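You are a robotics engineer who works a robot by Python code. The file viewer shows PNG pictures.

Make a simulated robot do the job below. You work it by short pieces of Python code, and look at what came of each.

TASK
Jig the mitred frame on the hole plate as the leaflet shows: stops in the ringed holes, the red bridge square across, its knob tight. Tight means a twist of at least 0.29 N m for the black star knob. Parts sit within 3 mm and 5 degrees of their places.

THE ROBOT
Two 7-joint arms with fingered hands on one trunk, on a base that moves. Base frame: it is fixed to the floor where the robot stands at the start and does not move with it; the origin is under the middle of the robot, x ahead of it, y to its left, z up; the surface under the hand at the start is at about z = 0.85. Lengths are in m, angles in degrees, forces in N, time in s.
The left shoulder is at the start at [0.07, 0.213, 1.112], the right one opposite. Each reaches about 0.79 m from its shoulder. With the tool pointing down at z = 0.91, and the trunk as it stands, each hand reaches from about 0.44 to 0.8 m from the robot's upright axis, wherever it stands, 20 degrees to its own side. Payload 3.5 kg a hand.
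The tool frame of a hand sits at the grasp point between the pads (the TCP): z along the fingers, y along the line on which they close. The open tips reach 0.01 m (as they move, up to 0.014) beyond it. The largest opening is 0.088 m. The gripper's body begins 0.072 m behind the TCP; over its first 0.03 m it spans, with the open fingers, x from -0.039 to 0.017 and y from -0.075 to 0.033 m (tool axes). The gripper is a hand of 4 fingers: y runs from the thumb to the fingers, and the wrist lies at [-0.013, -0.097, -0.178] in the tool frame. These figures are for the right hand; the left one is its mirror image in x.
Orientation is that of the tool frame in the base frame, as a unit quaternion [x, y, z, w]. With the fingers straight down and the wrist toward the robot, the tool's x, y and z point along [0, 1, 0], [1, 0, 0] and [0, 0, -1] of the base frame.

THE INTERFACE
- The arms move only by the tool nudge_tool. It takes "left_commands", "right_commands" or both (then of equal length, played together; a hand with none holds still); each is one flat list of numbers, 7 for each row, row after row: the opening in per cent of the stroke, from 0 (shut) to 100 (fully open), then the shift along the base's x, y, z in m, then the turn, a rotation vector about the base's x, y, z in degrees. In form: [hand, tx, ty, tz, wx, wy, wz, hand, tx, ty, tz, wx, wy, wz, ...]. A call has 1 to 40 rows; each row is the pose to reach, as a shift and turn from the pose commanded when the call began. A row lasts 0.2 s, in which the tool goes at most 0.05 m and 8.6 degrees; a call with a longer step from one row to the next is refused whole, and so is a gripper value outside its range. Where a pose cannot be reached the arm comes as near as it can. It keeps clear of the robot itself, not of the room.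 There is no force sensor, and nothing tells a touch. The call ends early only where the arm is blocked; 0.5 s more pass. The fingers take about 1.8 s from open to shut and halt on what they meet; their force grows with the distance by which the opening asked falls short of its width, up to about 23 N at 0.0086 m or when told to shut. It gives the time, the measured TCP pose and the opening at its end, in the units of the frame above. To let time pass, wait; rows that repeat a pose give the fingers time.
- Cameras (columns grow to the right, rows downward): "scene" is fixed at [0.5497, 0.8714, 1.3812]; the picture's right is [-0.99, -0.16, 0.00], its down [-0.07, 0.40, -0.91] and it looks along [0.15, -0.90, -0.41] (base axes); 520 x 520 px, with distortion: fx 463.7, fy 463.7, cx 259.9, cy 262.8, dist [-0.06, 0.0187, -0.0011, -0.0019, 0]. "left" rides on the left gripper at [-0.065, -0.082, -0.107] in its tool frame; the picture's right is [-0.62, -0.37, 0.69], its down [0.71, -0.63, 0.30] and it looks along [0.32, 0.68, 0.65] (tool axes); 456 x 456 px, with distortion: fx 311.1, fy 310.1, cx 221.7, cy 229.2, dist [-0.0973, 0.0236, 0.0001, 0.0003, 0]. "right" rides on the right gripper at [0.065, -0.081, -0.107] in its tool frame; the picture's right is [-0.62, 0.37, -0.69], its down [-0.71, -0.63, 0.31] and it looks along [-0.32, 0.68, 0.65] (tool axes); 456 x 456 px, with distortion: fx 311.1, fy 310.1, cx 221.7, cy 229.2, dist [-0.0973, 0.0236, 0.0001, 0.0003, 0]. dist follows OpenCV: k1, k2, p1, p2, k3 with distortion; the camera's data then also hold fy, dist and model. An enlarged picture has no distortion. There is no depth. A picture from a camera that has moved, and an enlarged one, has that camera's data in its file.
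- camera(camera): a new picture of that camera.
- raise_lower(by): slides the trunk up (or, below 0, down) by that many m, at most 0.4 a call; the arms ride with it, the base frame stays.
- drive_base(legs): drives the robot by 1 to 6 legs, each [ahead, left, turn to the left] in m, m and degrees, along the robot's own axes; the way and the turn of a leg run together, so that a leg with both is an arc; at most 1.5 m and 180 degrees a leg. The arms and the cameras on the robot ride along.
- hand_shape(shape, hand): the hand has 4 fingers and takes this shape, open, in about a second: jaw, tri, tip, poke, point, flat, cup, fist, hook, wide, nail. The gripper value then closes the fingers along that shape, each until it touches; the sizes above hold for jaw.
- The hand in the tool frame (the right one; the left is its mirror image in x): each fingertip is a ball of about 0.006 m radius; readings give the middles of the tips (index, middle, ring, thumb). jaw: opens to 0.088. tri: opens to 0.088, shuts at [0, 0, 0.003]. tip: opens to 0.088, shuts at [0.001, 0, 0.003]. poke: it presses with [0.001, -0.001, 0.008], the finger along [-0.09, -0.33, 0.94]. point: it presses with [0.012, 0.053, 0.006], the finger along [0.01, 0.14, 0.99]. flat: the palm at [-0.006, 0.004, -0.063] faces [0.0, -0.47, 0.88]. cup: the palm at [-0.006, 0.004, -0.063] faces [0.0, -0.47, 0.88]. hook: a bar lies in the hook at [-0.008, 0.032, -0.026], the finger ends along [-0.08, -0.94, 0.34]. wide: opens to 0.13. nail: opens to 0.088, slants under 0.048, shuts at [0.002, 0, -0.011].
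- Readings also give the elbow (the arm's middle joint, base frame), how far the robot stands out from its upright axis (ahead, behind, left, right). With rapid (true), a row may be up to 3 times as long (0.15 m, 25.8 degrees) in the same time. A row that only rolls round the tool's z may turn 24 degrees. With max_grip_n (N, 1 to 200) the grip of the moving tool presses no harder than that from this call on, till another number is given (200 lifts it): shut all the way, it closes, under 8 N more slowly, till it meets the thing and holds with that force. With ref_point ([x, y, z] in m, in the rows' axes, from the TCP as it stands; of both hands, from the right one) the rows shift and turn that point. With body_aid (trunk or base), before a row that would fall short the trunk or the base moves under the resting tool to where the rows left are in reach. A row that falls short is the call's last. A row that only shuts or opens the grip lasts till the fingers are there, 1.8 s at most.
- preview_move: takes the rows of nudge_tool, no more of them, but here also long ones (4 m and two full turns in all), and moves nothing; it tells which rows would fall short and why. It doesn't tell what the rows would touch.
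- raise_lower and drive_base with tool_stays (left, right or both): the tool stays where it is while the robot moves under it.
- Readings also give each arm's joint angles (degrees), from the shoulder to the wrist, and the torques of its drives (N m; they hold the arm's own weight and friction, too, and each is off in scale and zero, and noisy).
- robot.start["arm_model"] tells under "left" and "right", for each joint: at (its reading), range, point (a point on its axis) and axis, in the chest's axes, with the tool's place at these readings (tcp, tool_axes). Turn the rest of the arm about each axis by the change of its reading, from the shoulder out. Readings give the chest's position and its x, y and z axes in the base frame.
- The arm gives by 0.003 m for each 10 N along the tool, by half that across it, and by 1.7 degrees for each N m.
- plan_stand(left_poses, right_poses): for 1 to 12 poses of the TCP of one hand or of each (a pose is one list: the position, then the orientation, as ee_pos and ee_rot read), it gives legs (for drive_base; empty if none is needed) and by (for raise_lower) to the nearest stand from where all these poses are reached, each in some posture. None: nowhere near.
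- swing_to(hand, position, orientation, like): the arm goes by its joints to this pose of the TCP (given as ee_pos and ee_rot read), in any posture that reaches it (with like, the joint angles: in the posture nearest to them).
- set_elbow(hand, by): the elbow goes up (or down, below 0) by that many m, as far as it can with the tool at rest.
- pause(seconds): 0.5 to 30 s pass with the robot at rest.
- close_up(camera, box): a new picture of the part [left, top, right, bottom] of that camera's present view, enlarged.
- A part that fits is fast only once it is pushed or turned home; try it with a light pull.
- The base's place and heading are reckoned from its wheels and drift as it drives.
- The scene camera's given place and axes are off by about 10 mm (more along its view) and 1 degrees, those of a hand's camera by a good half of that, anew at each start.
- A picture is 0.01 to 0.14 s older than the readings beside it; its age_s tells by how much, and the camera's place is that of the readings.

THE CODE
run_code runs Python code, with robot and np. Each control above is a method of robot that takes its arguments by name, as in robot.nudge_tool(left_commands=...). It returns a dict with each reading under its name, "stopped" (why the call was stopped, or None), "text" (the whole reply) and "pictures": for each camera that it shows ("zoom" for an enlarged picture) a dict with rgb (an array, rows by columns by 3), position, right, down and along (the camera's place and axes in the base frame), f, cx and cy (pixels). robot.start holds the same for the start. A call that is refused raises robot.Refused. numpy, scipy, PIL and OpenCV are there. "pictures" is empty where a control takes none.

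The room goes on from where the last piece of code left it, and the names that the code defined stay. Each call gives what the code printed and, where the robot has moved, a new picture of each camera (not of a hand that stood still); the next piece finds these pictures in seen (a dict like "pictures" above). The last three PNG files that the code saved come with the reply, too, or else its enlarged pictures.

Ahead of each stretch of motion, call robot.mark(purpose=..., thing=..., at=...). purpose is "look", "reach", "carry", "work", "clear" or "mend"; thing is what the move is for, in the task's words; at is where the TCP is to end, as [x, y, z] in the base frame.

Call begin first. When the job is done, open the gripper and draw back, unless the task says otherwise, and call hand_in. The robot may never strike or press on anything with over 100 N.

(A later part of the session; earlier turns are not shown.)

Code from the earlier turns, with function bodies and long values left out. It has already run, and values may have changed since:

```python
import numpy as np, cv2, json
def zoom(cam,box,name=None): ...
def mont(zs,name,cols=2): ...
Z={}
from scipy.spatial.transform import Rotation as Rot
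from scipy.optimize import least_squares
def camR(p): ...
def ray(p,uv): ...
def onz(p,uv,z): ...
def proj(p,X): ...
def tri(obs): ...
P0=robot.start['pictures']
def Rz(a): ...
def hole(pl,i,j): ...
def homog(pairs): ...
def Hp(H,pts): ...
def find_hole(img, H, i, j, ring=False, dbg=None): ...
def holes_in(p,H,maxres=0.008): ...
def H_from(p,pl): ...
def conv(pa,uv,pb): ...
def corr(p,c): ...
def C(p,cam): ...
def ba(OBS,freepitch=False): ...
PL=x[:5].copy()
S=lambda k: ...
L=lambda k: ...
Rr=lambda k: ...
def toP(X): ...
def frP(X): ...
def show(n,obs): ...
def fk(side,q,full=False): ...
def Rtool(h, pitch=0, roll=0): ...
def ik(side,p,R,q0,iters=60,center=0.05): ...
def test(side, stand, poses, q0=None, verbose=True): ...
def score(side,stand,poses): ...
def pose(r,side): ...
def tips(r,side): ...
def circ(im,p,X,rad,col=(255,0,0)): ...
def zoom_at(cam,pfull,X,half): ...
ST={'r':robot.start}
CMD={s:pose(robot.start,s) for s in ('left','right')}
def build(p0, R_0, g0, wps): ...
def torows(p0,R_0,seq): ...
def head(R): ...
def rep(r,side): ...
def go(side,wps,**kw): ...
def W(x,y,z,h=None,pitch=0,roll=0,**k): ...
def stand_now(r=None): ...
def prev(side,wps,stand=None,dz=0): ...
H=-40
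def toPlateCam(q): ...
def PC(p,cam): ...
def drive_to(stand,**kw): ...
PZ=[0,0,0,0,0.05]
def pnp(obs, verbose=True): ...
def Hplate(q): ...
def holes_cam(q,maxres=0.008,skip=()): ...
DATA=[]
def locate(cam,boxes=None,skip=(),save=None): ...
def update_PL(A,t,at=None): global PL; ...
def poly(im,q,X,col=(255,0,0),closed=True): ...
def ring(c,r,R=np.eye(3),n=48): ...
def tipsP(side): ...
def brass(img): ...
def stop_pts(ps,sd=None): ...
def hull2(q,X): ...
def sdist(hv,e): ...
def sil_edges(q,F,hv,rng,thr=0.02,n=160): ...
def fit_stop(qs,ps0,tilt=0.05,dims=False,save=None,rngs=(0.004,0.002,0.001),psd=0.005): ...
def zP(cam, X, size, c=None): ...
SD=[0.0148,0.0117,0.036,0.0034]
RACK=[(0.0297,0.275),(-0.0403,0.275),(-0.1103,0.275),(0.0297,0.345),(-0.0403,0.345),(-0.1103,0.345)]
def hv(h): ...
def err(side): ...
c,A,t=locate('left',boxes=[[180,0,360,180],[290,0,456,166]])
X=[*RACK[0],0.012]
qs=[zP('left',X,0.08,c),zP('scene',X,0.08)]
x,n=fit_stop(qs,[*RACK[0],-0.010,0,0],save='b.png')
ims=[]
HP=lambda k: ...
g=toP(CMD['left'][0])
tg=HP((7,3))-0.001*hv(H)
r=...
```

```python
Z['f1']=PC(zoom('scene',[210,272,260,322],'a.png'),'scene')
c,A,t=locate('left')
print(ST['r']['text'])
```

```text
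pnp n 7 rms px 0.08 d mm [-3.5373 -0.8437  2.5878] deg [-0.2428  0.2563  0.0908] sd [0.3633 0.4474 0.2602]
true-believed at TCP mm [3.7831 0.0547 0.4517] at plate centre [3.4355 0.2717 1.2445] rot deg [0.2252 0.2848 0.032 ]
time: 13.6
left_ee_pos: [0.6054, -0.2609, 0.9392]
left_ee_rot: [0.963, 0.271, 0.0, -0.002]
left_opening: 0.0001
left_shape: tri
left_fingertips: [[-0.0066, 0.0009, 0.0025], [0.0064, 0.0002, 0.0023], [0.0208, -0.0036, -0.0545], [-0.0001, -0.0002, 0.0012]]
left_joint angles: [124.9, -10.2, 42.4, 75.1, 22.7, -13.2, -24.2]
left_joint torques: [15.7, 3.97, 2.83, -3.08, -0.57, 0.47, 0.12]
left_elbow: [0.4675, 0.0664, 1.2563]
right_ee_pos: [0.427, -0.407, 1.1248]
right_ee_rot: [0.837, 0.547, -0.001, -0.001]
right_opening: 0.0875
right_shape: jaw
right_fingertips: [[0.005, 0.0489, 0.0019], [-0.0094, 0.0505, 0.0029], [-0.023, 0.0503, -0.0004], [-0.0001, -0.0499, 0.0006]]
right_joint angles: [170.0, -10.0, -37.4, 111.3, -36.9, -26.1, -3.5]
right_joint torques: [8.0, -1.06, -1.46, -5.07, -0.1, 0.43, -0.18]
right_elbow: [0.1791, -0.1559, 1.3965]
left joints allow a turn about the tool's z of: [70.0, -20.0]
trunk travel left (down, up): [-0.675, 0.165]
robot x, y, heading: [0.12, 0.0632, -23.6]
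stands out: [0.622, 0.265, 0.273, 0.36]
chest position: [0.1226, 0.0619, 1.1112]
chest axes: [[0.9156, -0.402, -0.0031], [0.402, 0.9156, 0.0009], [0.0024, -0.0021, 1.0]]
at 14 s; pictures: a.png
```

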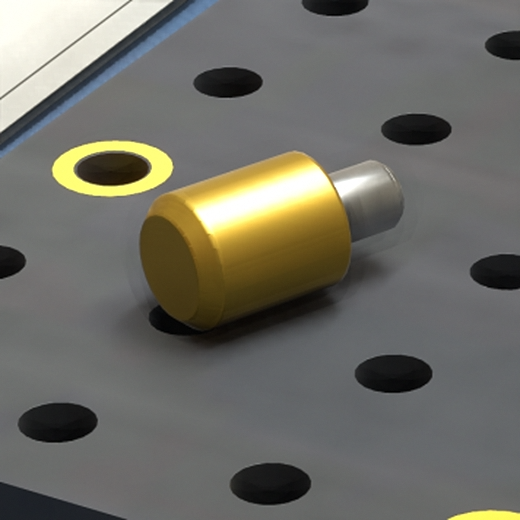

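```python
q=zP('scene',[0.07,0.11,0.015],0.09)
top=onz(Z['f1'],(172,266),0.0148)[0]; pin=onz(Z['f1'],(385,195),0.0148)[0]; print(top,pin)
def fit_lying(qs,cx,cy,hd,save=None):
    x=np.array([cx,cy,hd]); Fs=[brass(q['rgb']) for q in qs]
    def pts(y):
        a=hv(y[2]); b=np.array([y[0],y[1],0.0148])+0.018*a; rv=np.cross([0,0,1],-a)*np.pi/2
        return stop_pts([*b,rv[0],rv[1]])
    for rg in (0.004,0.002,0.001):
        Es=[sil_edges(q,F,hull2(q,pts(x)),max(3,rg*q['f']/((np.array([x[0],x[1],0])-q['position'])@q['along']))) for q,F in zip(qs,Fs)]
        s=least_squares(lambda y:np.concatenate([sdist(hull2(q,pts(y)),E) for q,E in zip(qs,Es) if len(E)]),x,x_scale=[.001,.001,2],loss='cauchy',f_scale=1.5); x=s.x
    ims=[]
    for q in qs:
        im=q['rgb'].copy(); cv2.polylines(im,[np.round(hull2(q,pts(x))*16).astype(np.int32)],True,(255,0,0),1,cv2.LINE_AA,4)
        b=np.array([x[0],x[1],0.0148])+0.018*hv(x[2]); Rr_=Rot.from_rotvec(np.cross([0,0,1],hv(x[2]))*np.pi/2).as_matrix()
        poly(im,q,ring(b+0.016*hv(x[2]),0.0075,Rr_),(0,255,0)); poly(im,q,ring(b+0.018*hv(x[2]),0.006,Rr_),(0,255,255)); ims.append(im)
    if save: mont(ims,save,len(ims))
    return x
d=(pin-top); hd=np.degrees(np.arctan2(d[1],d[0])); c0=top+0.018*hv(hd)
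LY=fit_lying([q],c0[0],c0[1],hd,'a.png'); print(LY,fit_lying([Z['f1']],c0[0],c0[1],hd))
hp=LY[2]+90
print(Rtool(hp,0,-45)[:,2],hv(LY[2]))
for hh in (-60,-75,-90):
    o=prev('left',[W(0.025,-0.175,0.11,H),W(LY[0]+0.02,LY[1]+0.04,0.08,hp,0,-45),W(LY[0],LY[1],0.016,hp,0,-45),W(LY[0],LY[1],0.08,hp,0,-45),W(0.125,0.075,0.08,hh,0,45),W(0.125,0.075,0.02,hh,0,45)])
    test('left',(*stand_now(),1.111),[('pick',(LY[0],LY[1],0.016,hp,0,-45)),('mid',(0.1,0.09,0.08,(hp+hh)/2,0,0)),('place',(0.125,0.075,0.02,hh,0,45))],q0=np.array(ST['r']['left_joint angles']))
```

```text
[0.0742 0.1309 0.0148] [0.0509 0.0817 0.0148]
[   0.0669    0.1151 -114.3503] [   0.0671    0.1149 -114.367 ]
[-0.2916 -0.6442 -0.7071] [-0.4123 -0.911   0.    ]
every row is in reach
left fingertips at the last pose, as now bent (base frame): [[0.777, -0.058, 0.898], [0.786, -0.056, 0.908], [0.756, -0.059, 0.959], [0.781, -0.057, 0.904]]
pick       err   0.0  0.0 margin  62.9 [107  43  38  74  -8 -37 -28] elbow [0.29 0.4  0.05]
mid        err   0.0  0.0 margin  40.4 [130  20  23  79   6 -26 -48] elbow [0.3  0.3  0.16]
place      err   0.0  0.0 margin  28.2 [126   5  14  94   2  22 -74] elbow [0.32 0.23 0.15]
every row is in reach
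left fingertips at the last pose, as now bent (base frame): [[0.777, -0.058, 0.898], [0.786, -0.058, 0.908], [0.756, -0.052, 0.959], [0.781, -0.057, 0.904]]
pick       err   0.0  0.0 margin  62.9 [107  43  38  74  -8 -37 -28] elbow [0.29 0.4  0.05]
mid        err   0.0  0.0 margin  42.0 [128  20  22  75   2 -32 -53] elbow [0.3  0.31 0.15]
place      err   0.0  0.0 margin  36.1 [125  13  12  92 -14  13 -94] elbow [0.32 0.27 0.14]
every row is in reach
left fingertips at the last pose, as now bent (base frame): [[0.777, -0.057, 0.898], [0.786, -0.06, 0.908], [0.758, -0.046, 0.959], [0.781, -0.057, 0.904]]
pick       err   0.0  0.0 margin  62.9 [107  43  38  74  -8 -37 -28] elbow [0.29 0.4  0.05]
mid        err   0.0  0.0 margin  43.2 [126  20  22  71  -3 -38 -58] elbow [0.31 0.3  0.14]
place      err   0.0  0.0 margin  41.3 [ 121   18   10   86  -26   -1 -108] elbow [0.32 0.3  0.12]
at 14 s; pictures: scene, a.png
```

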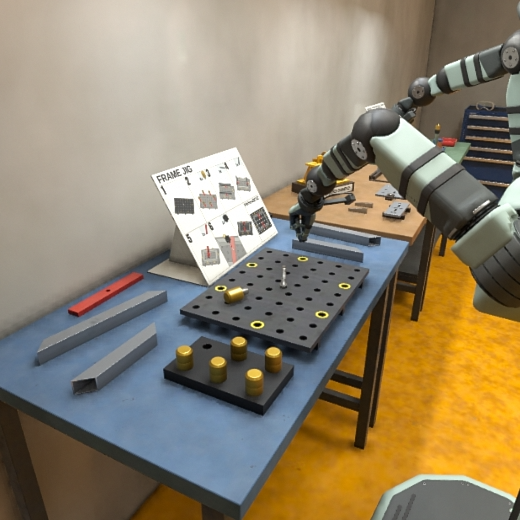

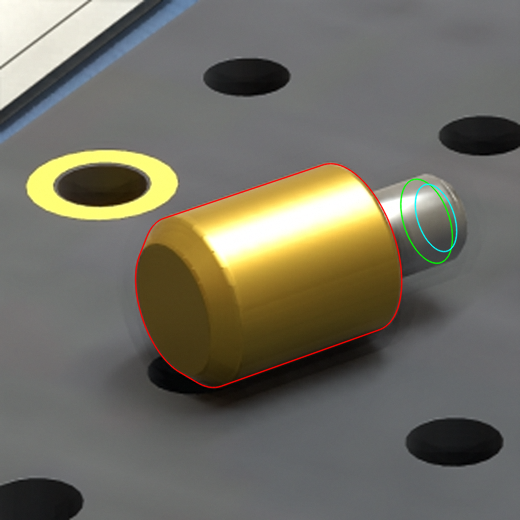

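```python
zt=Rtool(hp,0,-45)[:,2]; gp=np.array([LY[0],LY[1],0.0148])-0.0025*zt-0.001*hv(hp)
robot.mark(purpose='mend',thing='fallen stop',at=frP(gp).tolist())
r=go('left',[W(0.03,-0.15,0.105,H,g=20,b=0.03),W(*(gp-0.03*zt+[0,0,0.06]),hp,0,-45,g=58,b=0.03),W(*(gp-0.015*zt+[0,0,0.025]),hp,0,-45,v=0.02)])
c,A,t=locate('left')
qs=[zP('left',[LY[0],LY[1],0.015],0.09,c),zP('scene',[LY[0],LY[1],0.015],0.09)]
print(fit_lying(qs,*LY,'a.png'))
```

```text
t=16.4 left plate [0.0711 0.1273 0.0537] head -24.24 zaxis [-0.2892 -0.6443 -0.7079] open 0.0491 meas-cmd(mm) [0.0522 0.5053 1.5454] q [112.7, 46.2, 39.6, 75.9, -3.0, -39.4, -28.7] stopped None
pnp n 20 rms px 0.07 d mm [-0.5672 -0.9505 -0.7396] deg [ 0.0772 -0.1199 -0.0698] sd [0.1814 0.1609 0.1164]
true-believed at TCP mm [0.7786 0.3153 1.3609] at plate centre [1.1462 0.1095 1.3507] rot deg [-0.0371 -0.0826  0.1303]
[   0.0673    0.1148 -114.3767]
at 16 s; pictures: scene, left, a.png
```

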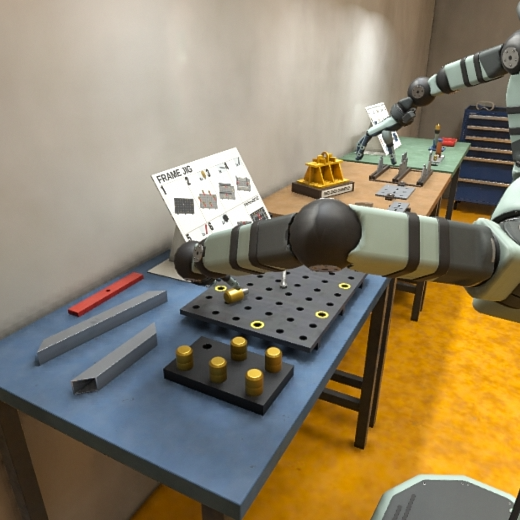

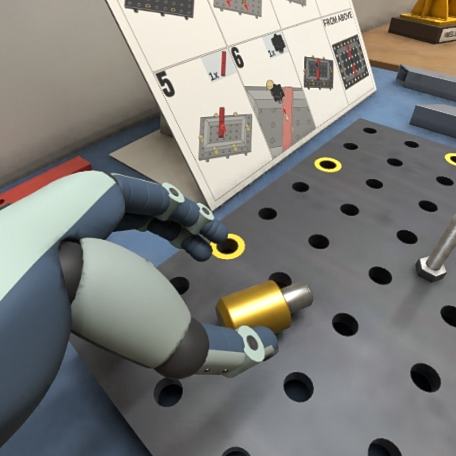

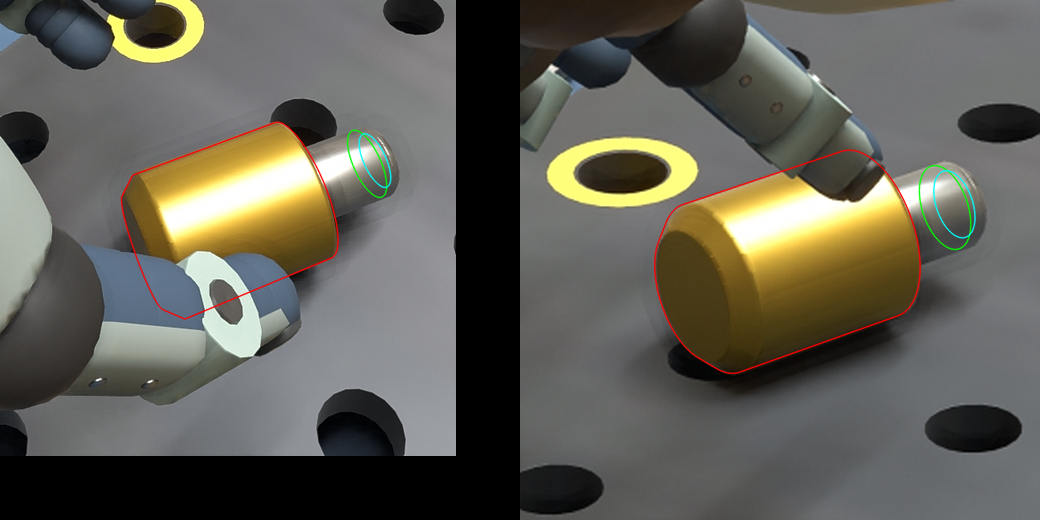

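```python
def trueTCP(side,A,t):
    p,R=pose(ST['r'],side); return A@toP(p)+t, A@Rz(-PL[3])@R
def offs(side,A,t): return trueTCP(side,A,t)[0]-toP(CMD[side][0])
LY=np.array([0.0672,0.1149,-114.4]); o=offs('left',A,t); print(o)
gp=np.array([LY[0],LY[1],0.0143])-0.0025*zt-0.001*hv(hp)-o*[1,1,0.8]
r=go('left',[W(*(gp+[0,0,0.012]-0.004*zt),v=0.018),W(*gp,v=0.012)])
r=go('left',[dict(g=0,n=1)],max_grip_n=8)
print(r['left_fingertips'])
def look(side,X,size=0.08,name='a.png',boxes=None,skip=()):
    c,A,t=locate(side,boxes=boxes,skip=skip)
    qs=[zP(side,X,size,c),zP('scene',X,size)]; ims=[]
    for q in qs:
        im=q['rgb'].copy()
        for t_ in tipsP(side): circ(im,q,A@t_+t,0.006,(0,255,255))
        ims.append(im)
    mont(ims,name); return c,A,t,qs
c,A,t,qs=look('left',[LY[0],LY[1],0.015]); print(trueTCP('left',A,t)[0]); print(fit_lying(qs,*LY))
```

```text
[0.0008 0.0008 0.0029]
t=18.1 left plate [0.0649 0.1152 0.0145] head -24.15 zaxis [-0.2875 -0.6417 -0.7111] open 0.0491 meas-cmd(mm) [-1.2909 -0.8817  0.777 ] q [107.7, 45.2, 39.8, 76.6, -5.9, -35.4, -29.8] stopped None
t=20.0 left plate [0.0653 0.1155 0.0145] head -24.20 zaxis [-0.2891 -0.6449 -0.7074] open 0.0239 meas-cmd(mm) [-0.8481 -0.6288  0.777 ] q [107.7, 45.2, 39.8, 76.5, -5.9, -35.5, -29.8] stopped None
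[[-0.0068, 0.0176, 0.0047], [0.0074, 0.0174, 0.0032], [0.0206, -0.0059, -0.0509], [0.0001, -0.0185, 0.0023]]
pnp n 20 rms px 0.1 d mm [ 0.3484  0.2572 -1.1644] deg [ 0.0895 -0.0956 -0.1044] sd [0.1368 0.1248 0.095 ]
true-believed at TCP mm [-0.7023  0.4238  0.7668] at plate centre [-0.3949  0.2537  0.8306] rot deg [-0.0751 -0.0616  0.1364]
[0.0646 0.1159 0.0153]
[   0.0661    0.1147 -115.8972]
at 20 s; pictures: scene, left, a.png
```

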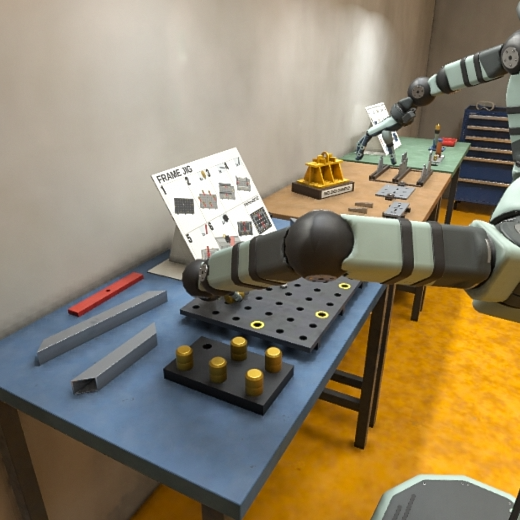

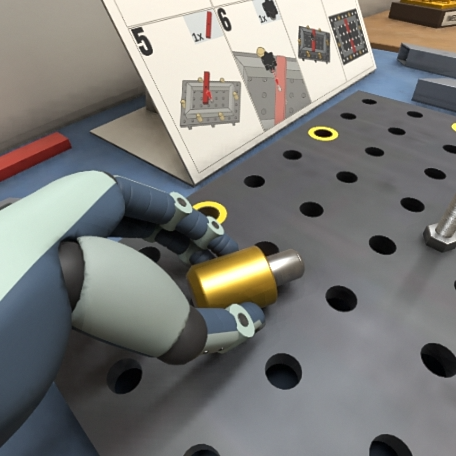

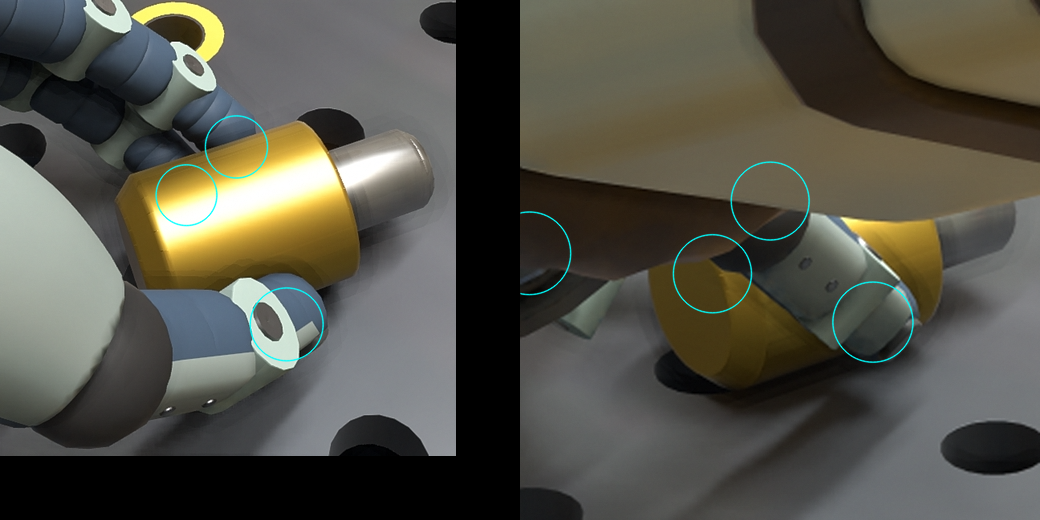

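```python
def Rup(u):
    u=np.array(u,float)/np.linalg.norm(u); v=np.cross([0,0,1],u); s=np.linalg.norm(v)
    return Rot.from_rotvec(v/s*np.arctan2(s,u[2])).as_matrix() if s>1e-9 else np.eye(3)
def rv_of(u): return Rot.from_matrix(Rup(u)).as_rotvec()[:2]
def u_of(x): return Rot.from_rotvec([x[3],x[4],0]).as_matrix()[:,2]
def draw_pin(im,q,x):
    R=Rup(u_of(x)); u=R[:,2]
    poly(im,q,ring(x[:3]-0.018*u,0.0077,R),(0,255,0)); poly(im,q,ring(x[:3]-0.020*u,0.0060,R),(0,255,255))
    cv2.polylines(im,[np.round(hull2(q,stop_pts(x[:5]))*16).astype(np.int32)],True,(255,0,0),1,cv2.LINE_AA,4)
def held_stop(side,bt,ut,boxes=None,skip=(),scene=True,name='a.png',extra=None):
    # bt,ut: guess of the stop's base centre and axis in the tool frame
    c,A,t=locate(side,boxes=boxes,skip=skip); p,R=trueTCP(side,A,t)
    b=p+R@bt; u=R@ut
    qs=[zP(side,b+0.008*u,0.085,c),zP('scene',b+0.008*u,0.085)]
    x,n=fit_stop(qs if scene else qs[:1],[*b,*rv_of(u)],tilt=0.15,rngs=(0.005,0.003,0.0015,0.001))
    ims=[]
    for q in qs:
        im=q['rgb'].copy(); draw_pin(im,q,x)
        if extra is not None: poly(im,q,ring(extra,0.008),(255,0,255))
        ims.append(im)
    mont(ims,name)
    u=u_of(x); bt=R.T@(x[:3]-p); ut=R.T@u
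    print('n',n,'base',x[:3]*1000,'axis',u,'pin tip',(x[:3]-0.02*u)*1000,'| tool: b',bt*1000,'u',ut)
    return x[:3],u,bt,ut,A,t
p,R=trueTCP('left',A,t); u=-hv(-115.5); b=np.array([0.0661,0.1147,0.0148])-0.018*u
bt,ut=R.T@(b-p),R.T@u; print(bt,ut)
g=toP(CMD['left'][0])
r=go('left',[W(*(g+[0,0,0.016]),v=0.008)])
b,u,bt,ut,A,t=held_stop('left',bt,ut,scene=False); print(r['left_fingertips'])
r=robot.pause(seconds=1.5); ST['r']=r
b,u,bt,ut,A,t=held_stop('left',bt,ut,scene=False,name='b.png'); print(r['left_fingertips'])
```

```text
[-0.0127  0.0014  0.0134] [ 0.7066  0.025  -0.7071]
t=20.9 left plate [0.0653 0.1175 0.029 ] head -24.22 zaxis [-0.288  -0.6436 -0.7091] open 0.0237 meas-cmd(mm) [-0.8793  1.3634 -0.723 ] q [110.2, 45.6, 39.4, 77.4, -4.7, -36.2, -29.2] stopped None
pnp n 20 rms px 0.1 d mm [ 0.2091 -2.3842 -1.5916] deg [ 0.0746 -0.1648 -0.1316] sd [0.1482 0.1266 0.091 ]
true-believed at TCP mm [ 0.48   -0.51    2.9321] at plate centre [ 0.9272 -0.7651  2.9338] rot deg [-0.0471 -0.0746  0.2056]
n 78 base [57.4935 98.869  28.8226] axis [ 0.5232  0.8521 -0.0162] pin tip [47.0293 81.828  29.1456] | tool: b [-11.8991  -0.2271  16.251 ] u [ 0.7144  0.1311 -0.6873]
[[-0.0069, 0.017, 0.0035], [0.0079, 0.0176, 0.0032], [0.0204, -0.0039, -0.0548], [0.0001, -0.0185, 0.0023]]
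pnp n 20 rms px 0.1 d mm [ 0.2363 -2.1738 -1.5817] deg [ 0.0412 -0.1498 -0.1458] sd [0.147  0.1259 0.0909]
true-believed at TCP mm [ 0.2831 -0.3938  2.7341] at plate centre [ 0.7169 -0.6405  2.7622] rot deg [-0.0373 -0.0365  0.2065]
n 80 base [57.5123 98.9702 28.2456] axis [ 0.5239  0.8516 -0.0163] pin tip [47.0344 81.9377 28.5715] | tool: b [-11.9504  -0.3108  16.2748] u [ 0.7143  0.1319 -0.6873]
[[-0.0069, 0.017, 0.0035], [0.0079, 0.0176, 0.0032], [0.0204, -0.0039, -0.0548], [0.0001, -0.0185, 0.0023]]
at 22 s; pictures: scene, left, a.png, b.png
```

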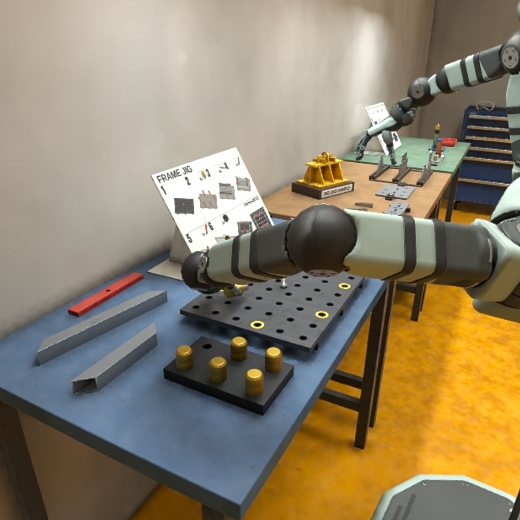

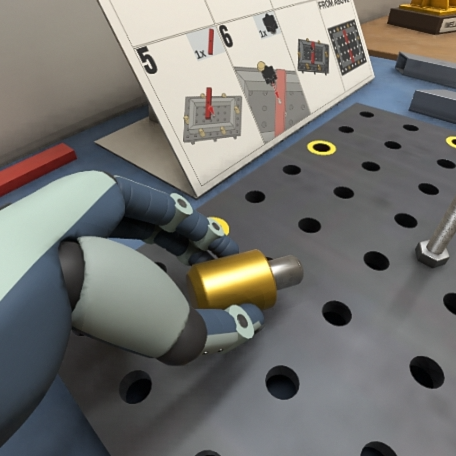

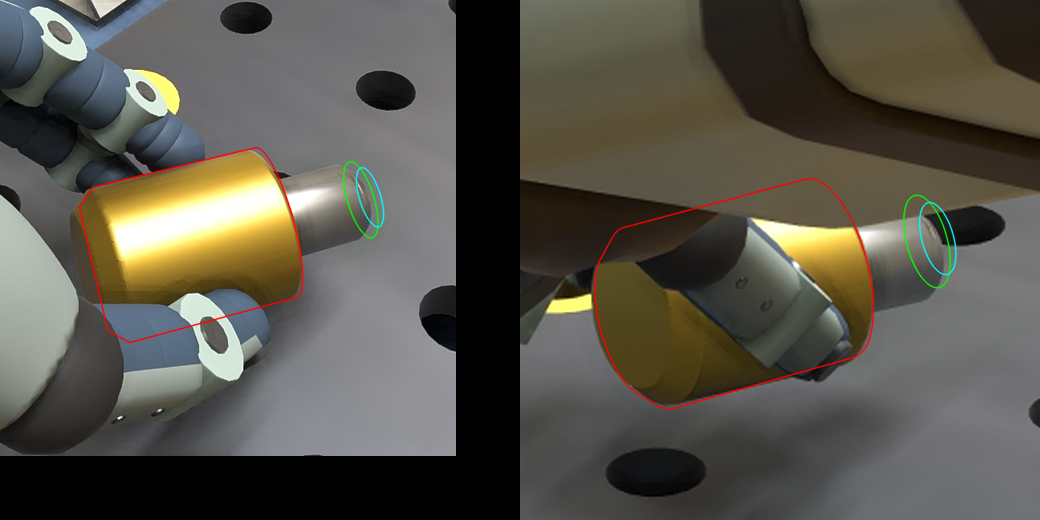

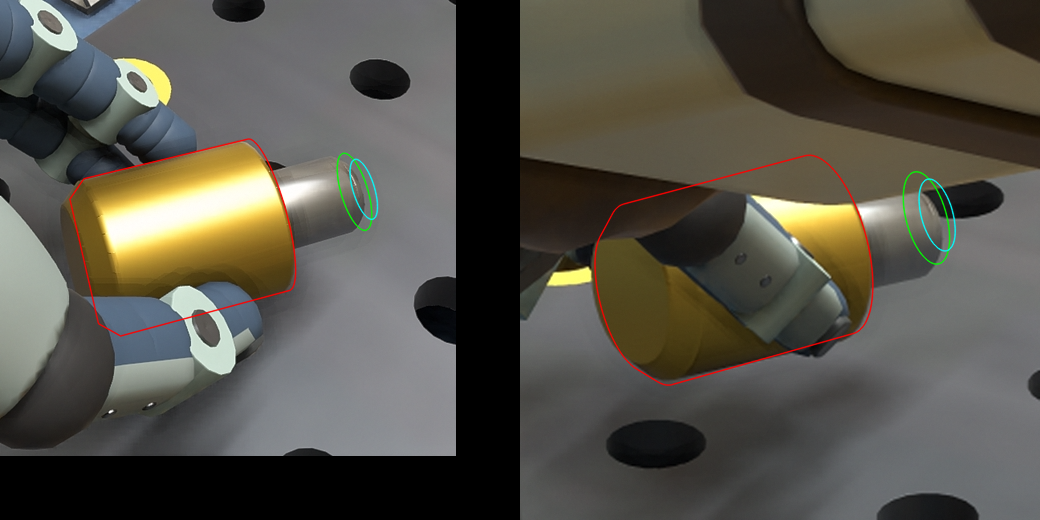

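```python
PD=[0.0078,0.0175]   # pin radius, length of its cylinder
def feat(img):
    f=cv2.GaussianBlur(img.astype(np.float32),(0,0),0.9); s=f.sum(2)+25
    return np.dstack([0.35*np.log(s),2*(f[...,0]-f[...,2])/s])
def stop_feats(q,x,pd):
    r,rt,h,ch=SD; u=u_of(x); b=np.array(x[:3]); v=q['position']-b; hz=v@u; e1=v-hz*u; d=np.linalg.norm(e1); e1/=d; e2=np.cross(u,e1)
    P_=[];T_=[];K_=[]
    def arc(rad,z,a0,a1,n,k):
        a=np.linspace(a0,a1,n)[:,None]; P_.append(b+z*u+rad*(np.cos(a)*e1+np.sin(a)*e2)); T_.append(-np.sin(a)*e1+np.cos(a)*e2); K_.extend([k]*n)
    def lines(rad,z0,z1,n,k):
        a=np.arccos(rad/d)
        for s_ in (1,-1):
            z=np.linspace(z0,z1,n)[:,None]; P_.append(b+z*u+rad*(np.cos(a)*e1+s_*np.sin(a)*e2)); T_.append(np.tile(u,(n,1))); K_.extend([k]*n)
    lines(r,0.001,h-ch-0.001,24,0); arc(r,0,-1.4,1.4,36,0)
    lines(pd[0],-pd[1]+0.001,-0.001,14,1); arc(pd[0],-pd[1],-1.3,1.3,16,2)
    el=np.arctan2(hz-h,d)
    if el>0.8: arc(r,h-ch,1.5,2*np.pi-1.5,30,0)
    elif el>0.1: arc(r,h-ch,1.5,2.0,6,0); arc(r,h-ch,-2.0,-1.5,6,0); arc(rt,h,2.6,2*np.pi-2.6,14,0)
    return np.concatenate(P_),np.concatenate(T_),np.array(K_)
def track(q,F,P_,T_,rng,thr=0.012):
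    uv=proj(q,P_); t=proj(q,P_+1e-4*T_)-uv; n=np.c_[t[:,1],-t[:,0]]; n/=np.linalg.norm(n,axis=1)[:,None]+1e-12
    o=np.arange(-rng,rng+0.01,0.5); s=(uv[:,None]+o[None,:,None]*n[:,None]).astype(np.float32)
    ok=(s.min((1,2))>1)&(s.max((1,2))<F.shape[0]-2)
    v=cv2.remap(F,s[...,0],s[...,1],cv2.INTER_LINEAR).reshape(len(uv),len(o),-1); g=np.linalg.norm(np.gradient(v,axis=1),axis=2)*2
    m=(g*np.exp(-0.5*(o/rng)**2)).argmax(1); E=uv.copy()
    for k in range(len(uv)):
        if not ok[k] or g[k,m[k]]<thr or m[k]<1 or m[k]>len(o)-2: ok[k]=False; continue
        sl=slice(max(m[k]-3,0),m[k]+4); w=g[k,sl]**3; E[k]=uv[k]+n[k]*(w*o[sl]).sum()/w.sum()
    return E,n,ok
def fit_stop2(qs,x0,rngs=(0.003,0.002,0.001,0.0007),tilt=0.15,dims=False,save=None,extra=None,pin=True,psd=0.005):
    x0=np.r_[x0[:5],PD]; x=x0.copy(); Fs=[feat(q['rgb']) for q in qs]
    for rg in rngs:
        D=[]
        for q,F in zip(qs,Fs):
            k=q['f']/((x[:3]-q['position'])@q['along']); P_,T_,K_=stop_feats(q,x,x[5:]); E,n,ok=track(q,F,P_,T_,max(3,rg*k))
            hid=(K_>0)&((sdist(hull2(q,stop_pts(x[:5])),proj(q,P_))<4)|(not pin)); ok&=~hid
            D.append((q,E,n,ok,k,np.where(K_==2,0.5,1.0)))
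        def f(y):
            out=[]
            for q,E,n,ok,k,w in D:
                P_=stop_feats(q,y,y[5:])[0]
                if len(P_)!=len(E): out.append(np.zeros(ok.sum())); continue
                out.append((((proj(q,P_)-E)*n).sum(1)*w)[ok]/(k*0.00012))
            return np.concatenate(out+[(y[:3]-x0[:3])/psd,(y[3:5]-x0[3:5])/tilt,(y[5:]-x0[5:])/(0.002 if dims else 1e-6)])
        s=least_squares(f,x,x_scale=np.r_[[.001]*3,.02,.02,.001,.001],loss='cauchy',f_scale=max(1,rg/0.0008)); x=s.x
    ims=[]
    for q,E,n,ok,k,w in D:
        im=q['rgb'].copy(); uv=proj(q,stop_feats(q,x,x[5:])[0]); d=np.abs(((uv-E)*n).sum(1))/k if len(uv)==len(E) else np.ones(len(uv))
        for j,e in enumerate(uv): cv2.circle(im,tuple(np.round(e*16).astype(int)),18,(0,255,0) if (j<len(ok) and ok[j] and d[j]<0.00025) else (255,0,0),-1,cv2.LINE_AA,4)
        if extra is not None: poly(im,q,ring(extra,0.008),(255,0,255))
        ims.append(im)
    if save: mont(ims,save,len(ims))
    return x,int((np.abs(s.fun)<2).sum())
u=-hv(-115.9); b=np.array([0.0661,0.1147,0.0148])-0.018*u
x,n=fit_stop2(qs,[*b,*rv_of(u)],dims=True,save='a.png'); print(x*1000,u_of(x),n)
u=-hv(-114.35); b=np.array([0.067,0.115,0.0148])-0.018*u
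x,n=fit_stop2([Z['f1']],[*b,*rv_of(u)],dims=True,tilt=0.003,psd=0.0002,save='b.png'); print(x*1000,u_of(x),n)
```

```text
[   58.6046    97.8524    14.1427 -1426.0187   721.0733     7.8539    17.9563] [ 0.4511  0.8921 -0.0272] 151
[   59.6978    98.6484    14.7967 -1432.8246   647.6788     7.7644    18.7173] [ 0.4119  0.9112 -0.0016] 126
at 22 s; pictures: a.png, b.png
```

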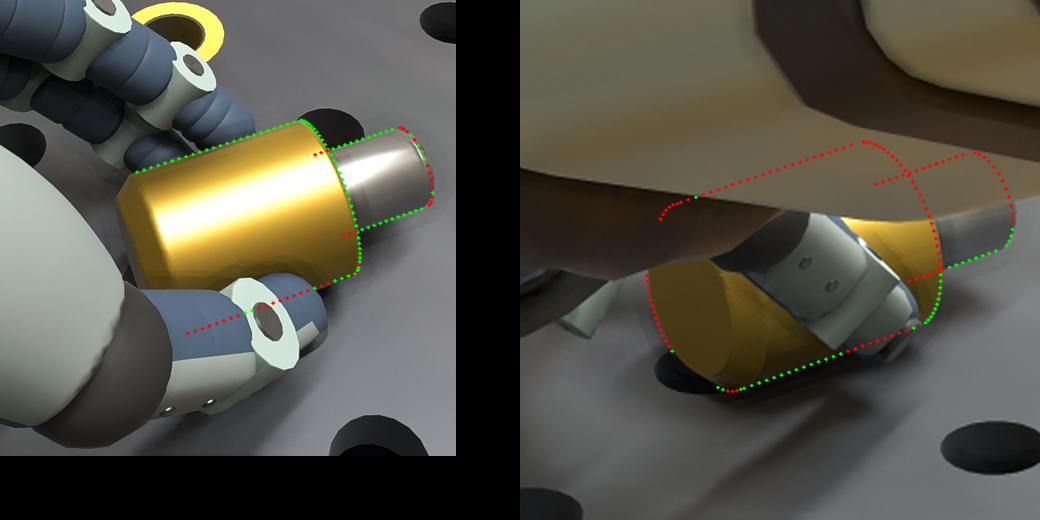

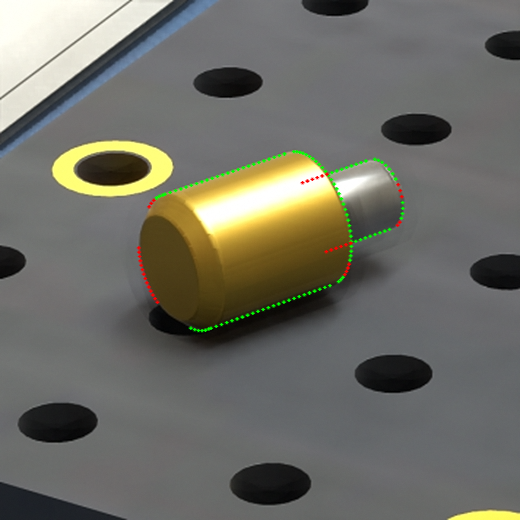

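```python
PD=[0.0078,0.018]
def held_stop(side,bt,ut,boxes=None,skip=(),scene=True,name='a.png',extra=None,rngs=(0.004,0.003,0.002,0.001,0.0007)):
    c,A,t=locate(side,boxes=boxes,skip=skip); p,R=trueTCP(side,A,t)
    b=p+R@bt; u=R@ut
    qs=[zP(side,b+0.006*u,0.08,c)]+([zP('scene',b+0.006*u,0.08)] if scene else [])
    x,n=fit_stop2(qs,[*b,*rv_of(u)],rngs=rngs,save=name,extra=extra)
    u=u_of(x); bt=R.T@(x[:3]-p); ut=R.T@u
    print('n',n,'base',x[:3]*1000,'axis',u,'pin tip',(x[:3]-0.02*u)*1000,'| tool: b',bt*1000,'u',ut)
    return x[:3],u,bt,ut,A,t
b,u,bt,ut,A,t=held_stop('left',np.array([-0.0115,0.001,0.015]),np.array([0.66,0.05,-0.75]))
```

```text
pnp n 20 rms px 0.1 d mm [ 0.2338 -2.1707 -1.5746] deg [ 0.0414 -0.1485 -0.1472] sd [0.1472 0.1259 0.0909]
true-believed at TCP mm [ 0.2846 -0.3971  2.7273] at plate centre [ 0.7177 -0.6446  2.7599] rot deg [-0.0388 -0.0353  0.2065]
n 163 base [ 58.9154 100.0462  27.2101] axis [0.4362 0.8944 0.0985] pin tip [50.1906 82.1577 25.2401] | tool: b [-10.1196   0.5275  15.9083] u [ 0.6355  0.0348 -0.7712]
at 22 s; pictures: a.png
```

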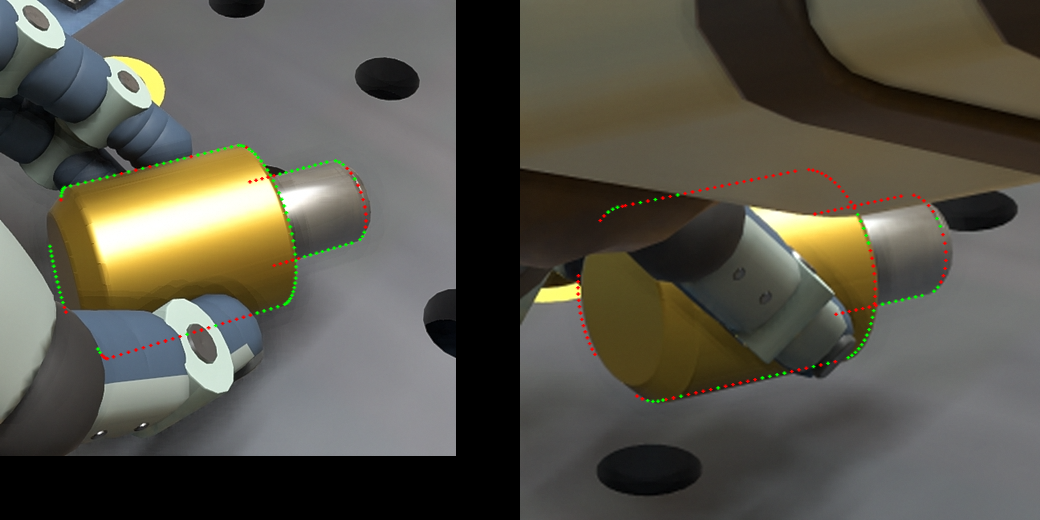

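```python
def WR(p,R,**k): return dict(p=frP(p),R=Rz(PL[3])@R,**k)
def cmdP(side): return toP(CMD[side][0]),Rz(-PL[3])@CMD[side][1]
def rot_to(a,b):
    v=np.cross(a,b); s=np.linalg.norm(v); return Rot.from_rotvec(v/s*np.arctan2(s,np.dot(a,b))).as_matrix() if s>1e-9 else np.eye(3)
Rg=Rtool(-70,0,39.5); Rg=rot_to(Rg@ut,[0,0,1])@Rg
tg=HP((2,5)); pg=tg+[0,0,0.029]-Rg@bt
p,R=cmdP('left')
robot.mark(purpose='mend',thing='fallen stop to the far-left ringed hole',at=frP(tg-Rg@bt).tolist())
Rm=Rot.from_rotvec(Rot.from_matrix(Rg@R.T).as_rotvec()*0.25).as_matrix()@R
r=go('left',[WR(p+[0.012,-0.008,0.03],Rm,w=6,b=0.015),WR(pg,Rg,w=6)])
b,u,bt,ut,A,t=held_stop('left',bt,ut,extra=tg); print(r['left_fingertips'])
```

```text
t=26.1 left plate [0.1209 0.0755 0.0467] head -69.95 zaxis [ 0.6063  0.1937 -0.7713] open 0.0227 meas-cmd(mm) [-1.5058  0.1726 -0.9631] q [128.8, 19.1, 20.3, 94.6, -2.8, 8.6, -90.5] stopped None
pnp n 8 rms px 0.04 d mm [-1.8511  1.5699  1.2144] deg [-0.1467  0.0996  0.1387] sd [0.2279 0.1733 0.1158]
true-believed at TCP mm [2.1749 0.702  1.6265] at plate centre [2.3555 0.6205 1.3575] rot deg [ 0.1902 -0.017   0.1193]
n 198 base [124.1392  75.9583  31.3616] axis [0.0079 0.0055 1.    ] pin tip [123.9803  75.8482  11.3625] | tool: b [-10.1326   0.0609  13.6712] u [ 0.6438  0.028  -0.7645]
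[[-0.0074, 0.0171, 0.0039], [0.0079, 0.0176, 0.0032], [0.0204, -0.0039, -0.0548], [0.0014, -0.0204, 0.0026]]
at 26 s; pictures: scene, left, a.png
```

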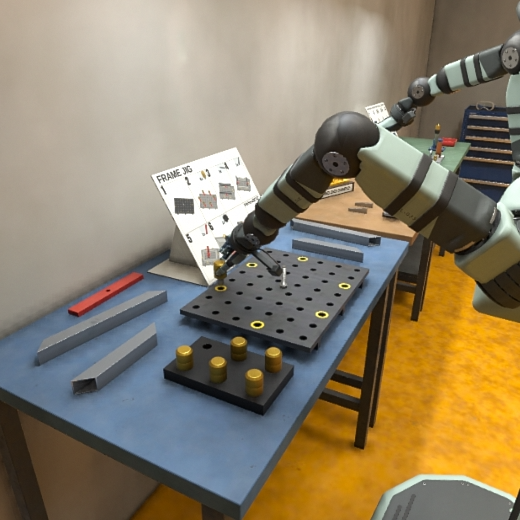

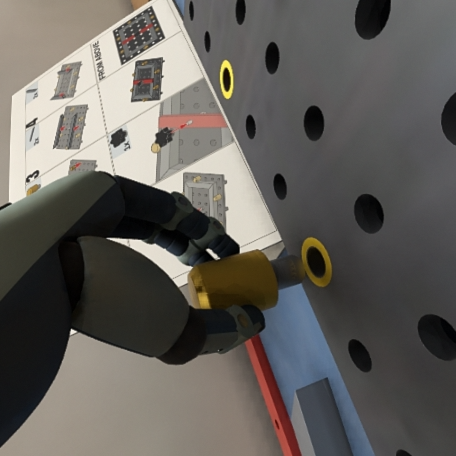

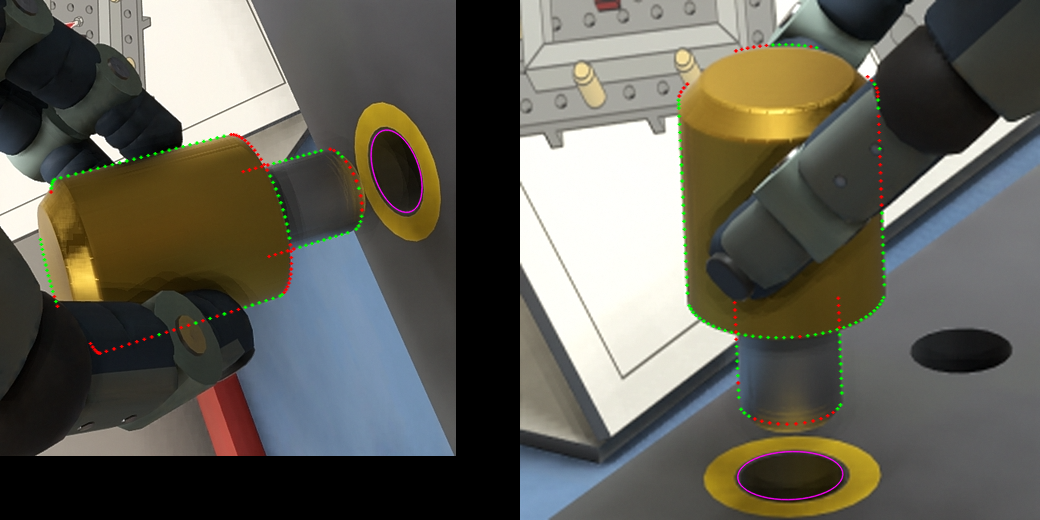

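```python
def stop_goal(side,b,u,A,t,tg,z):
    # commanded pose that puts the stop upright with its base at tg+z
    p,R=trueTCP(side,A,t); pc,Rc=cmdP(side); D=rot_to(u,[0,0,1])
    pn=np.array(tg)+[0,0,z]+D@(p-b)
    return pc+(pn-p), D@Rc
pn,Rn=stop_goal('left',b,u,A,t,tg,0.0215)
r=go('left',[WR(pn,Rn,v=0.006)])
b,u,bt,ut,A,t=held_stop('left',bt,ut,extra=tg,rngs=(0.002,0.001,0.0007))
```

```text
t=26.9 left plate [0.1223 0.0749 0.0386] head -69.96 zaxis [ 0.6108  0.1953 -0.7673] open 0.0227 meas-cmd(mm) [-0.872   0.6233  0.8063] q [127.2, 18.7, 20.2, 94.1, -3.4, 9.9, -90.9] stopped None
pnp n 8 rms px 0.12 d mm [-1.7006  3.3378  1.4943] deg [-0.1184  0.1427 -0.0243] sd [0.1981 0.1812 0.0816]
true-believed at TCP mm [3.1149 2.1255 1.609 ] at plate centre [3.2672 1.8479 1.7112] rot deg [0.0638 0.0953 0.1477]
n 199 base [125.7672  75.4926  21.7923] axis [0.0043 0.0017 1.    ] pin tip [125.6809  75.4596   1.7925] | tool: b [-11.9629   0.9672  14.0849] u [ 0.6432  0.0318 -0.7651]
at 27 s; pictures: scene, left, a.png
```

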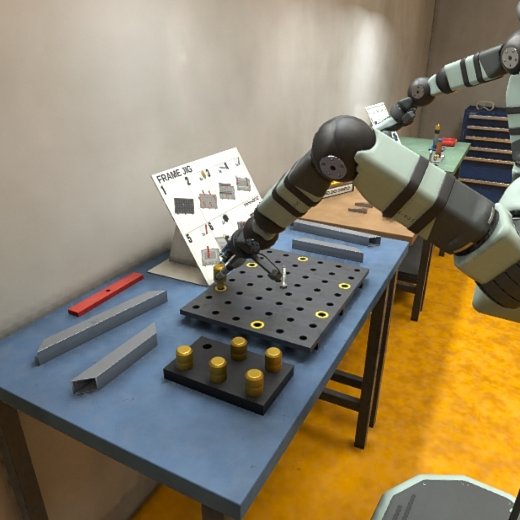

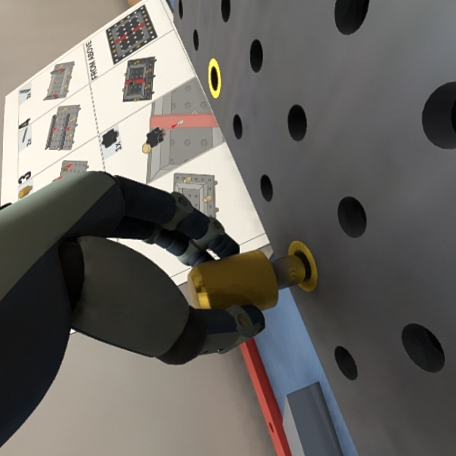

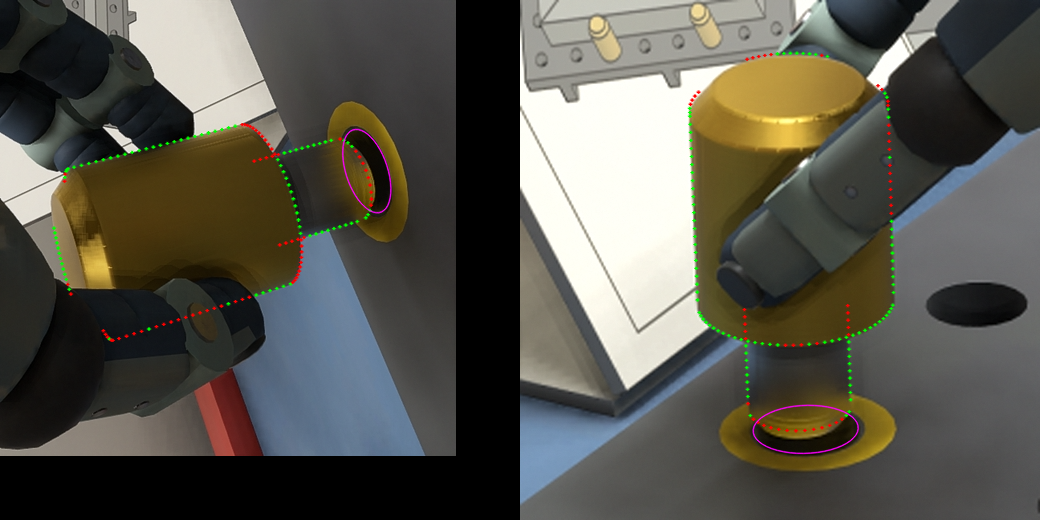

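```python
MOUNT={}
for sd in ('left','right'):
    ds=[];rs=[]
    for rr,pp in [(d['r'],d['raw'][0][0]) for d in DATA if d['cam']==sd]+[(robot.start,P0[sd])]:
        p_,R_=pose(rr,sd); ds.append(R_.T@(pp['position']-p_)); rs.append(R_.T@camR(pp))
    print(sd,np.mean(ds,0),np.std(ds,0),Rot.from_matrix(rs).mean().as_matrix().T)
    MOUNT[sd]=(np.mean(ds,0),Rot.from_matrix(rs).mean().as_matrix())
Mx=np.diag([-1,1,1.]); MOUNT['right']=(Mx@MOUNT['left'][0],Mx@MOUNT['left'][1]@Mx)
def trueTCP(side,A,t):
    z=[d for d in DATA if d['cam']==side][-1]['raw'][0][0]
    R=camR(z)@MOUNT[side][1].T; p=z['position']-R@MOUNT[side][0]
    return A@toP(p)+t, A@Rz(-PL[3])@R
pn,Rn=stop_goal('left',b,u,A,t,tg,0.019); p2,_=stop_goal('left',b,u,A,t,tg,-0.0008)
p,R=trueTCP('left',A,t); bt=R.T@(b-p); ut=R.T@u; print(bt,offs('left',A,t))
r=go('left',[WR(pn,Rn,v=0.003),WR(p2,Rn,v=0.005)])
b,u,bt,ut,A,t=held_stop('left',bt,ut,extra=tg,rngs=(0.004,0.002,0.001,0.0007)); print(offs('left',A,t))
```

```text
left [-0.066  -0.0816 -0.1069] [0.0008 0.0008 0.0009] [[-0.6194 -0.369   0.6929]
 [ 0.7149 -0.6298  0.3037]
 [ 0.3244  0.6835  0.6539]]
right [ 0.0649 -0.0803 -0.1083] [0. 0. 0.] [[-0.6198  0.3677 -0.6932]
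 [-0.7143 -0.6302  0.3044]
 [-0.3249  0.6838  0.6533]]
[-0.0113 -0.0006  0.0146] [0.002  0.0009 0.0024]
t=28.5 left plate [0.1223 0.0734 0.0154] head -70.14 zaxis [ 0.6152  0.1975 -0.7632] open 0.0244 meas-cmd(mm) [-0.0572 -0.34    0.202 ] q [124.0, 18.2, 19.6, 93.5, -5.0, 12.6, -92.1] stopped None
pnp n 9 rms px 0.13 d mm [-1.3361  2.7146  0.9009] deg [-0.1474  0.1995  0.0852] sd [0.0845 0.0789 0.0541]
true-believed at TCP mm [2.2822 2.0531 1.2783] at plate centre [2.461  1.7683 1.2145] rot deg [0.1889 0.0895 0.1584]
n 129 base [128.8404  68.5926  -3.8286] axis [-0.0014  0.013   0.9999] pin tip [128.8689  68.3327 -23.8269] | tool: b [-12.8509   6.4478  18.1021] u [ 0.6494  0.0162 -0.7602]
[0.0023 0.0008 0.0029]
at 28 s; pictures: scene, left, a.png
```

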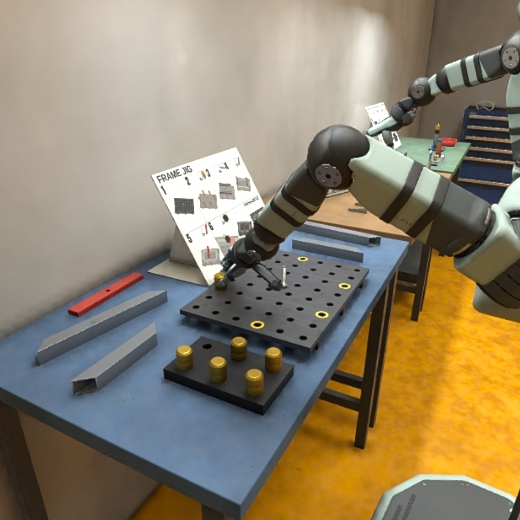

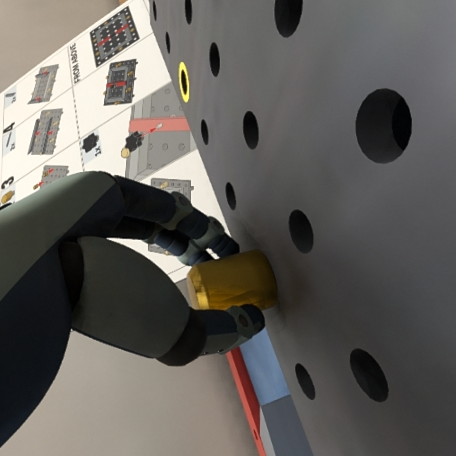

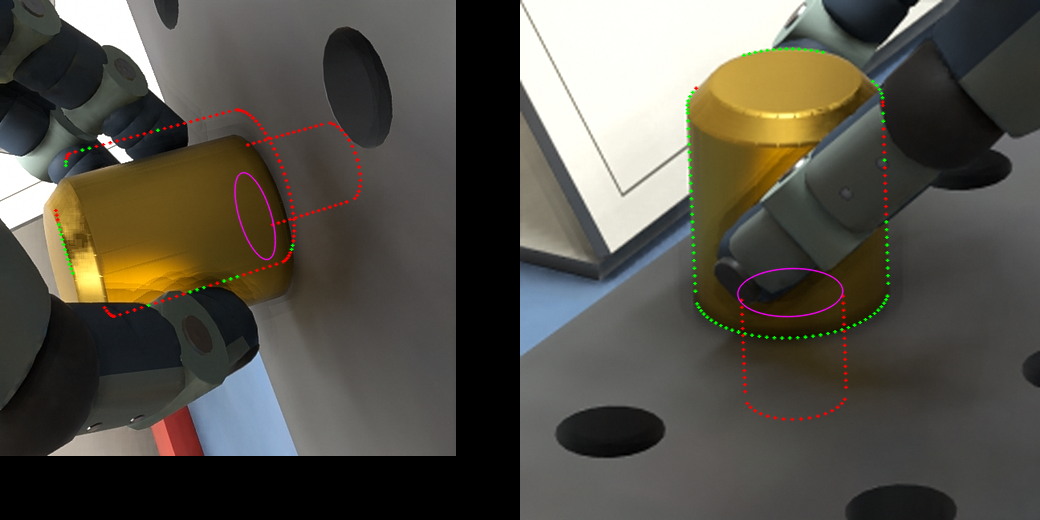

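```python
p,R=cmdP('left')
robot.mark(purpose='clear',thing='stop in the far-left ringed hole',at=frP(p+[-0.02,0,0.05]).tolist())
r=go('left',[dict(g=56,n=1)])
robot.mark(purpose='reach',thing='second stop in the rack',at=frP([*RACK[1],0.016]).tolist())
r=go('left',[WR(p+[-0.015,-0.004,0.06],R,v=0.025,b=0.025),W(*RACK[1],0.09,H,b=0.03),W(*RACK[1],0.045,H,v=0.022)])
LB=[[180,0,360,180],[290,0,456,166],[290,100,456,266]]
DONE=[(2,5)]
c,A,t=locate('left',boxes=LB,skip=DONE); print(offs('left',A,t))
X=[*RACK[1],0.006]; qs=[zP('left',X,0.075,c),zP('scene',X,0.075)]
x,n=fit_stop(qs,[*RACK[1],-0.010,0,0],tilt=0.002,save='a.png'); print(x*1000,n)
x,n=fit_stop([zP('scene',[0.125,0.075,0.018],0.075)],[0.125,0.075,0,0,0],tilt=0.02,psd=0.0005,save='b.png'); print(x*1000,n)
```

```text
t=30.1 left plate [0.1222 0.0738 0.0152] head -70.03 zaxis [ 0.615   0.1981 -0.7632] open 0.0484 meas-cmd(mm) [-0.0888  0.0711  0.002 ] q [124.1, 18.2, 19.6, 93.5, -5.0, 12.6, -92.1] stopped None
t=32.9 left plate [-0.0413  0.276   0.0449] head -40.00 zaxis [ 0.0039 -0.0022 -1.    ] open 0.0486 meas-cmd(mm) [-0.9596  1.0128 -0.0803] q [160.9, 51.2, -4.6, 111.9, 11.2, -18.3, -74.4] stopped None
pnp n 18 rms px 0.11 d mm [-0.2341  0.343  -1.2558] deg [-0.09   -0.082   0.0392] sd [0.175  0.1202 0.1486]
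true-believed at TCP mm [-0.6541  0.9069  1.0126] at plate centre [-0.3045  1.072   0.6478] rot deg [ 0.0924 -0.0643  0.0607]
[-0.0009  0.0009  0.0008]
[-40.2641 274.9788 -10.0619  -4.9918  -7.3999  14.8002  11.7     36.       3.4   ] 220
[124.8144  74.6935  -0.4566 -13.6498  -7.8977  14.8     11.7     36.       3.4   ] 79
at 33 s; pictures: scene, left, a.png, b.png
```

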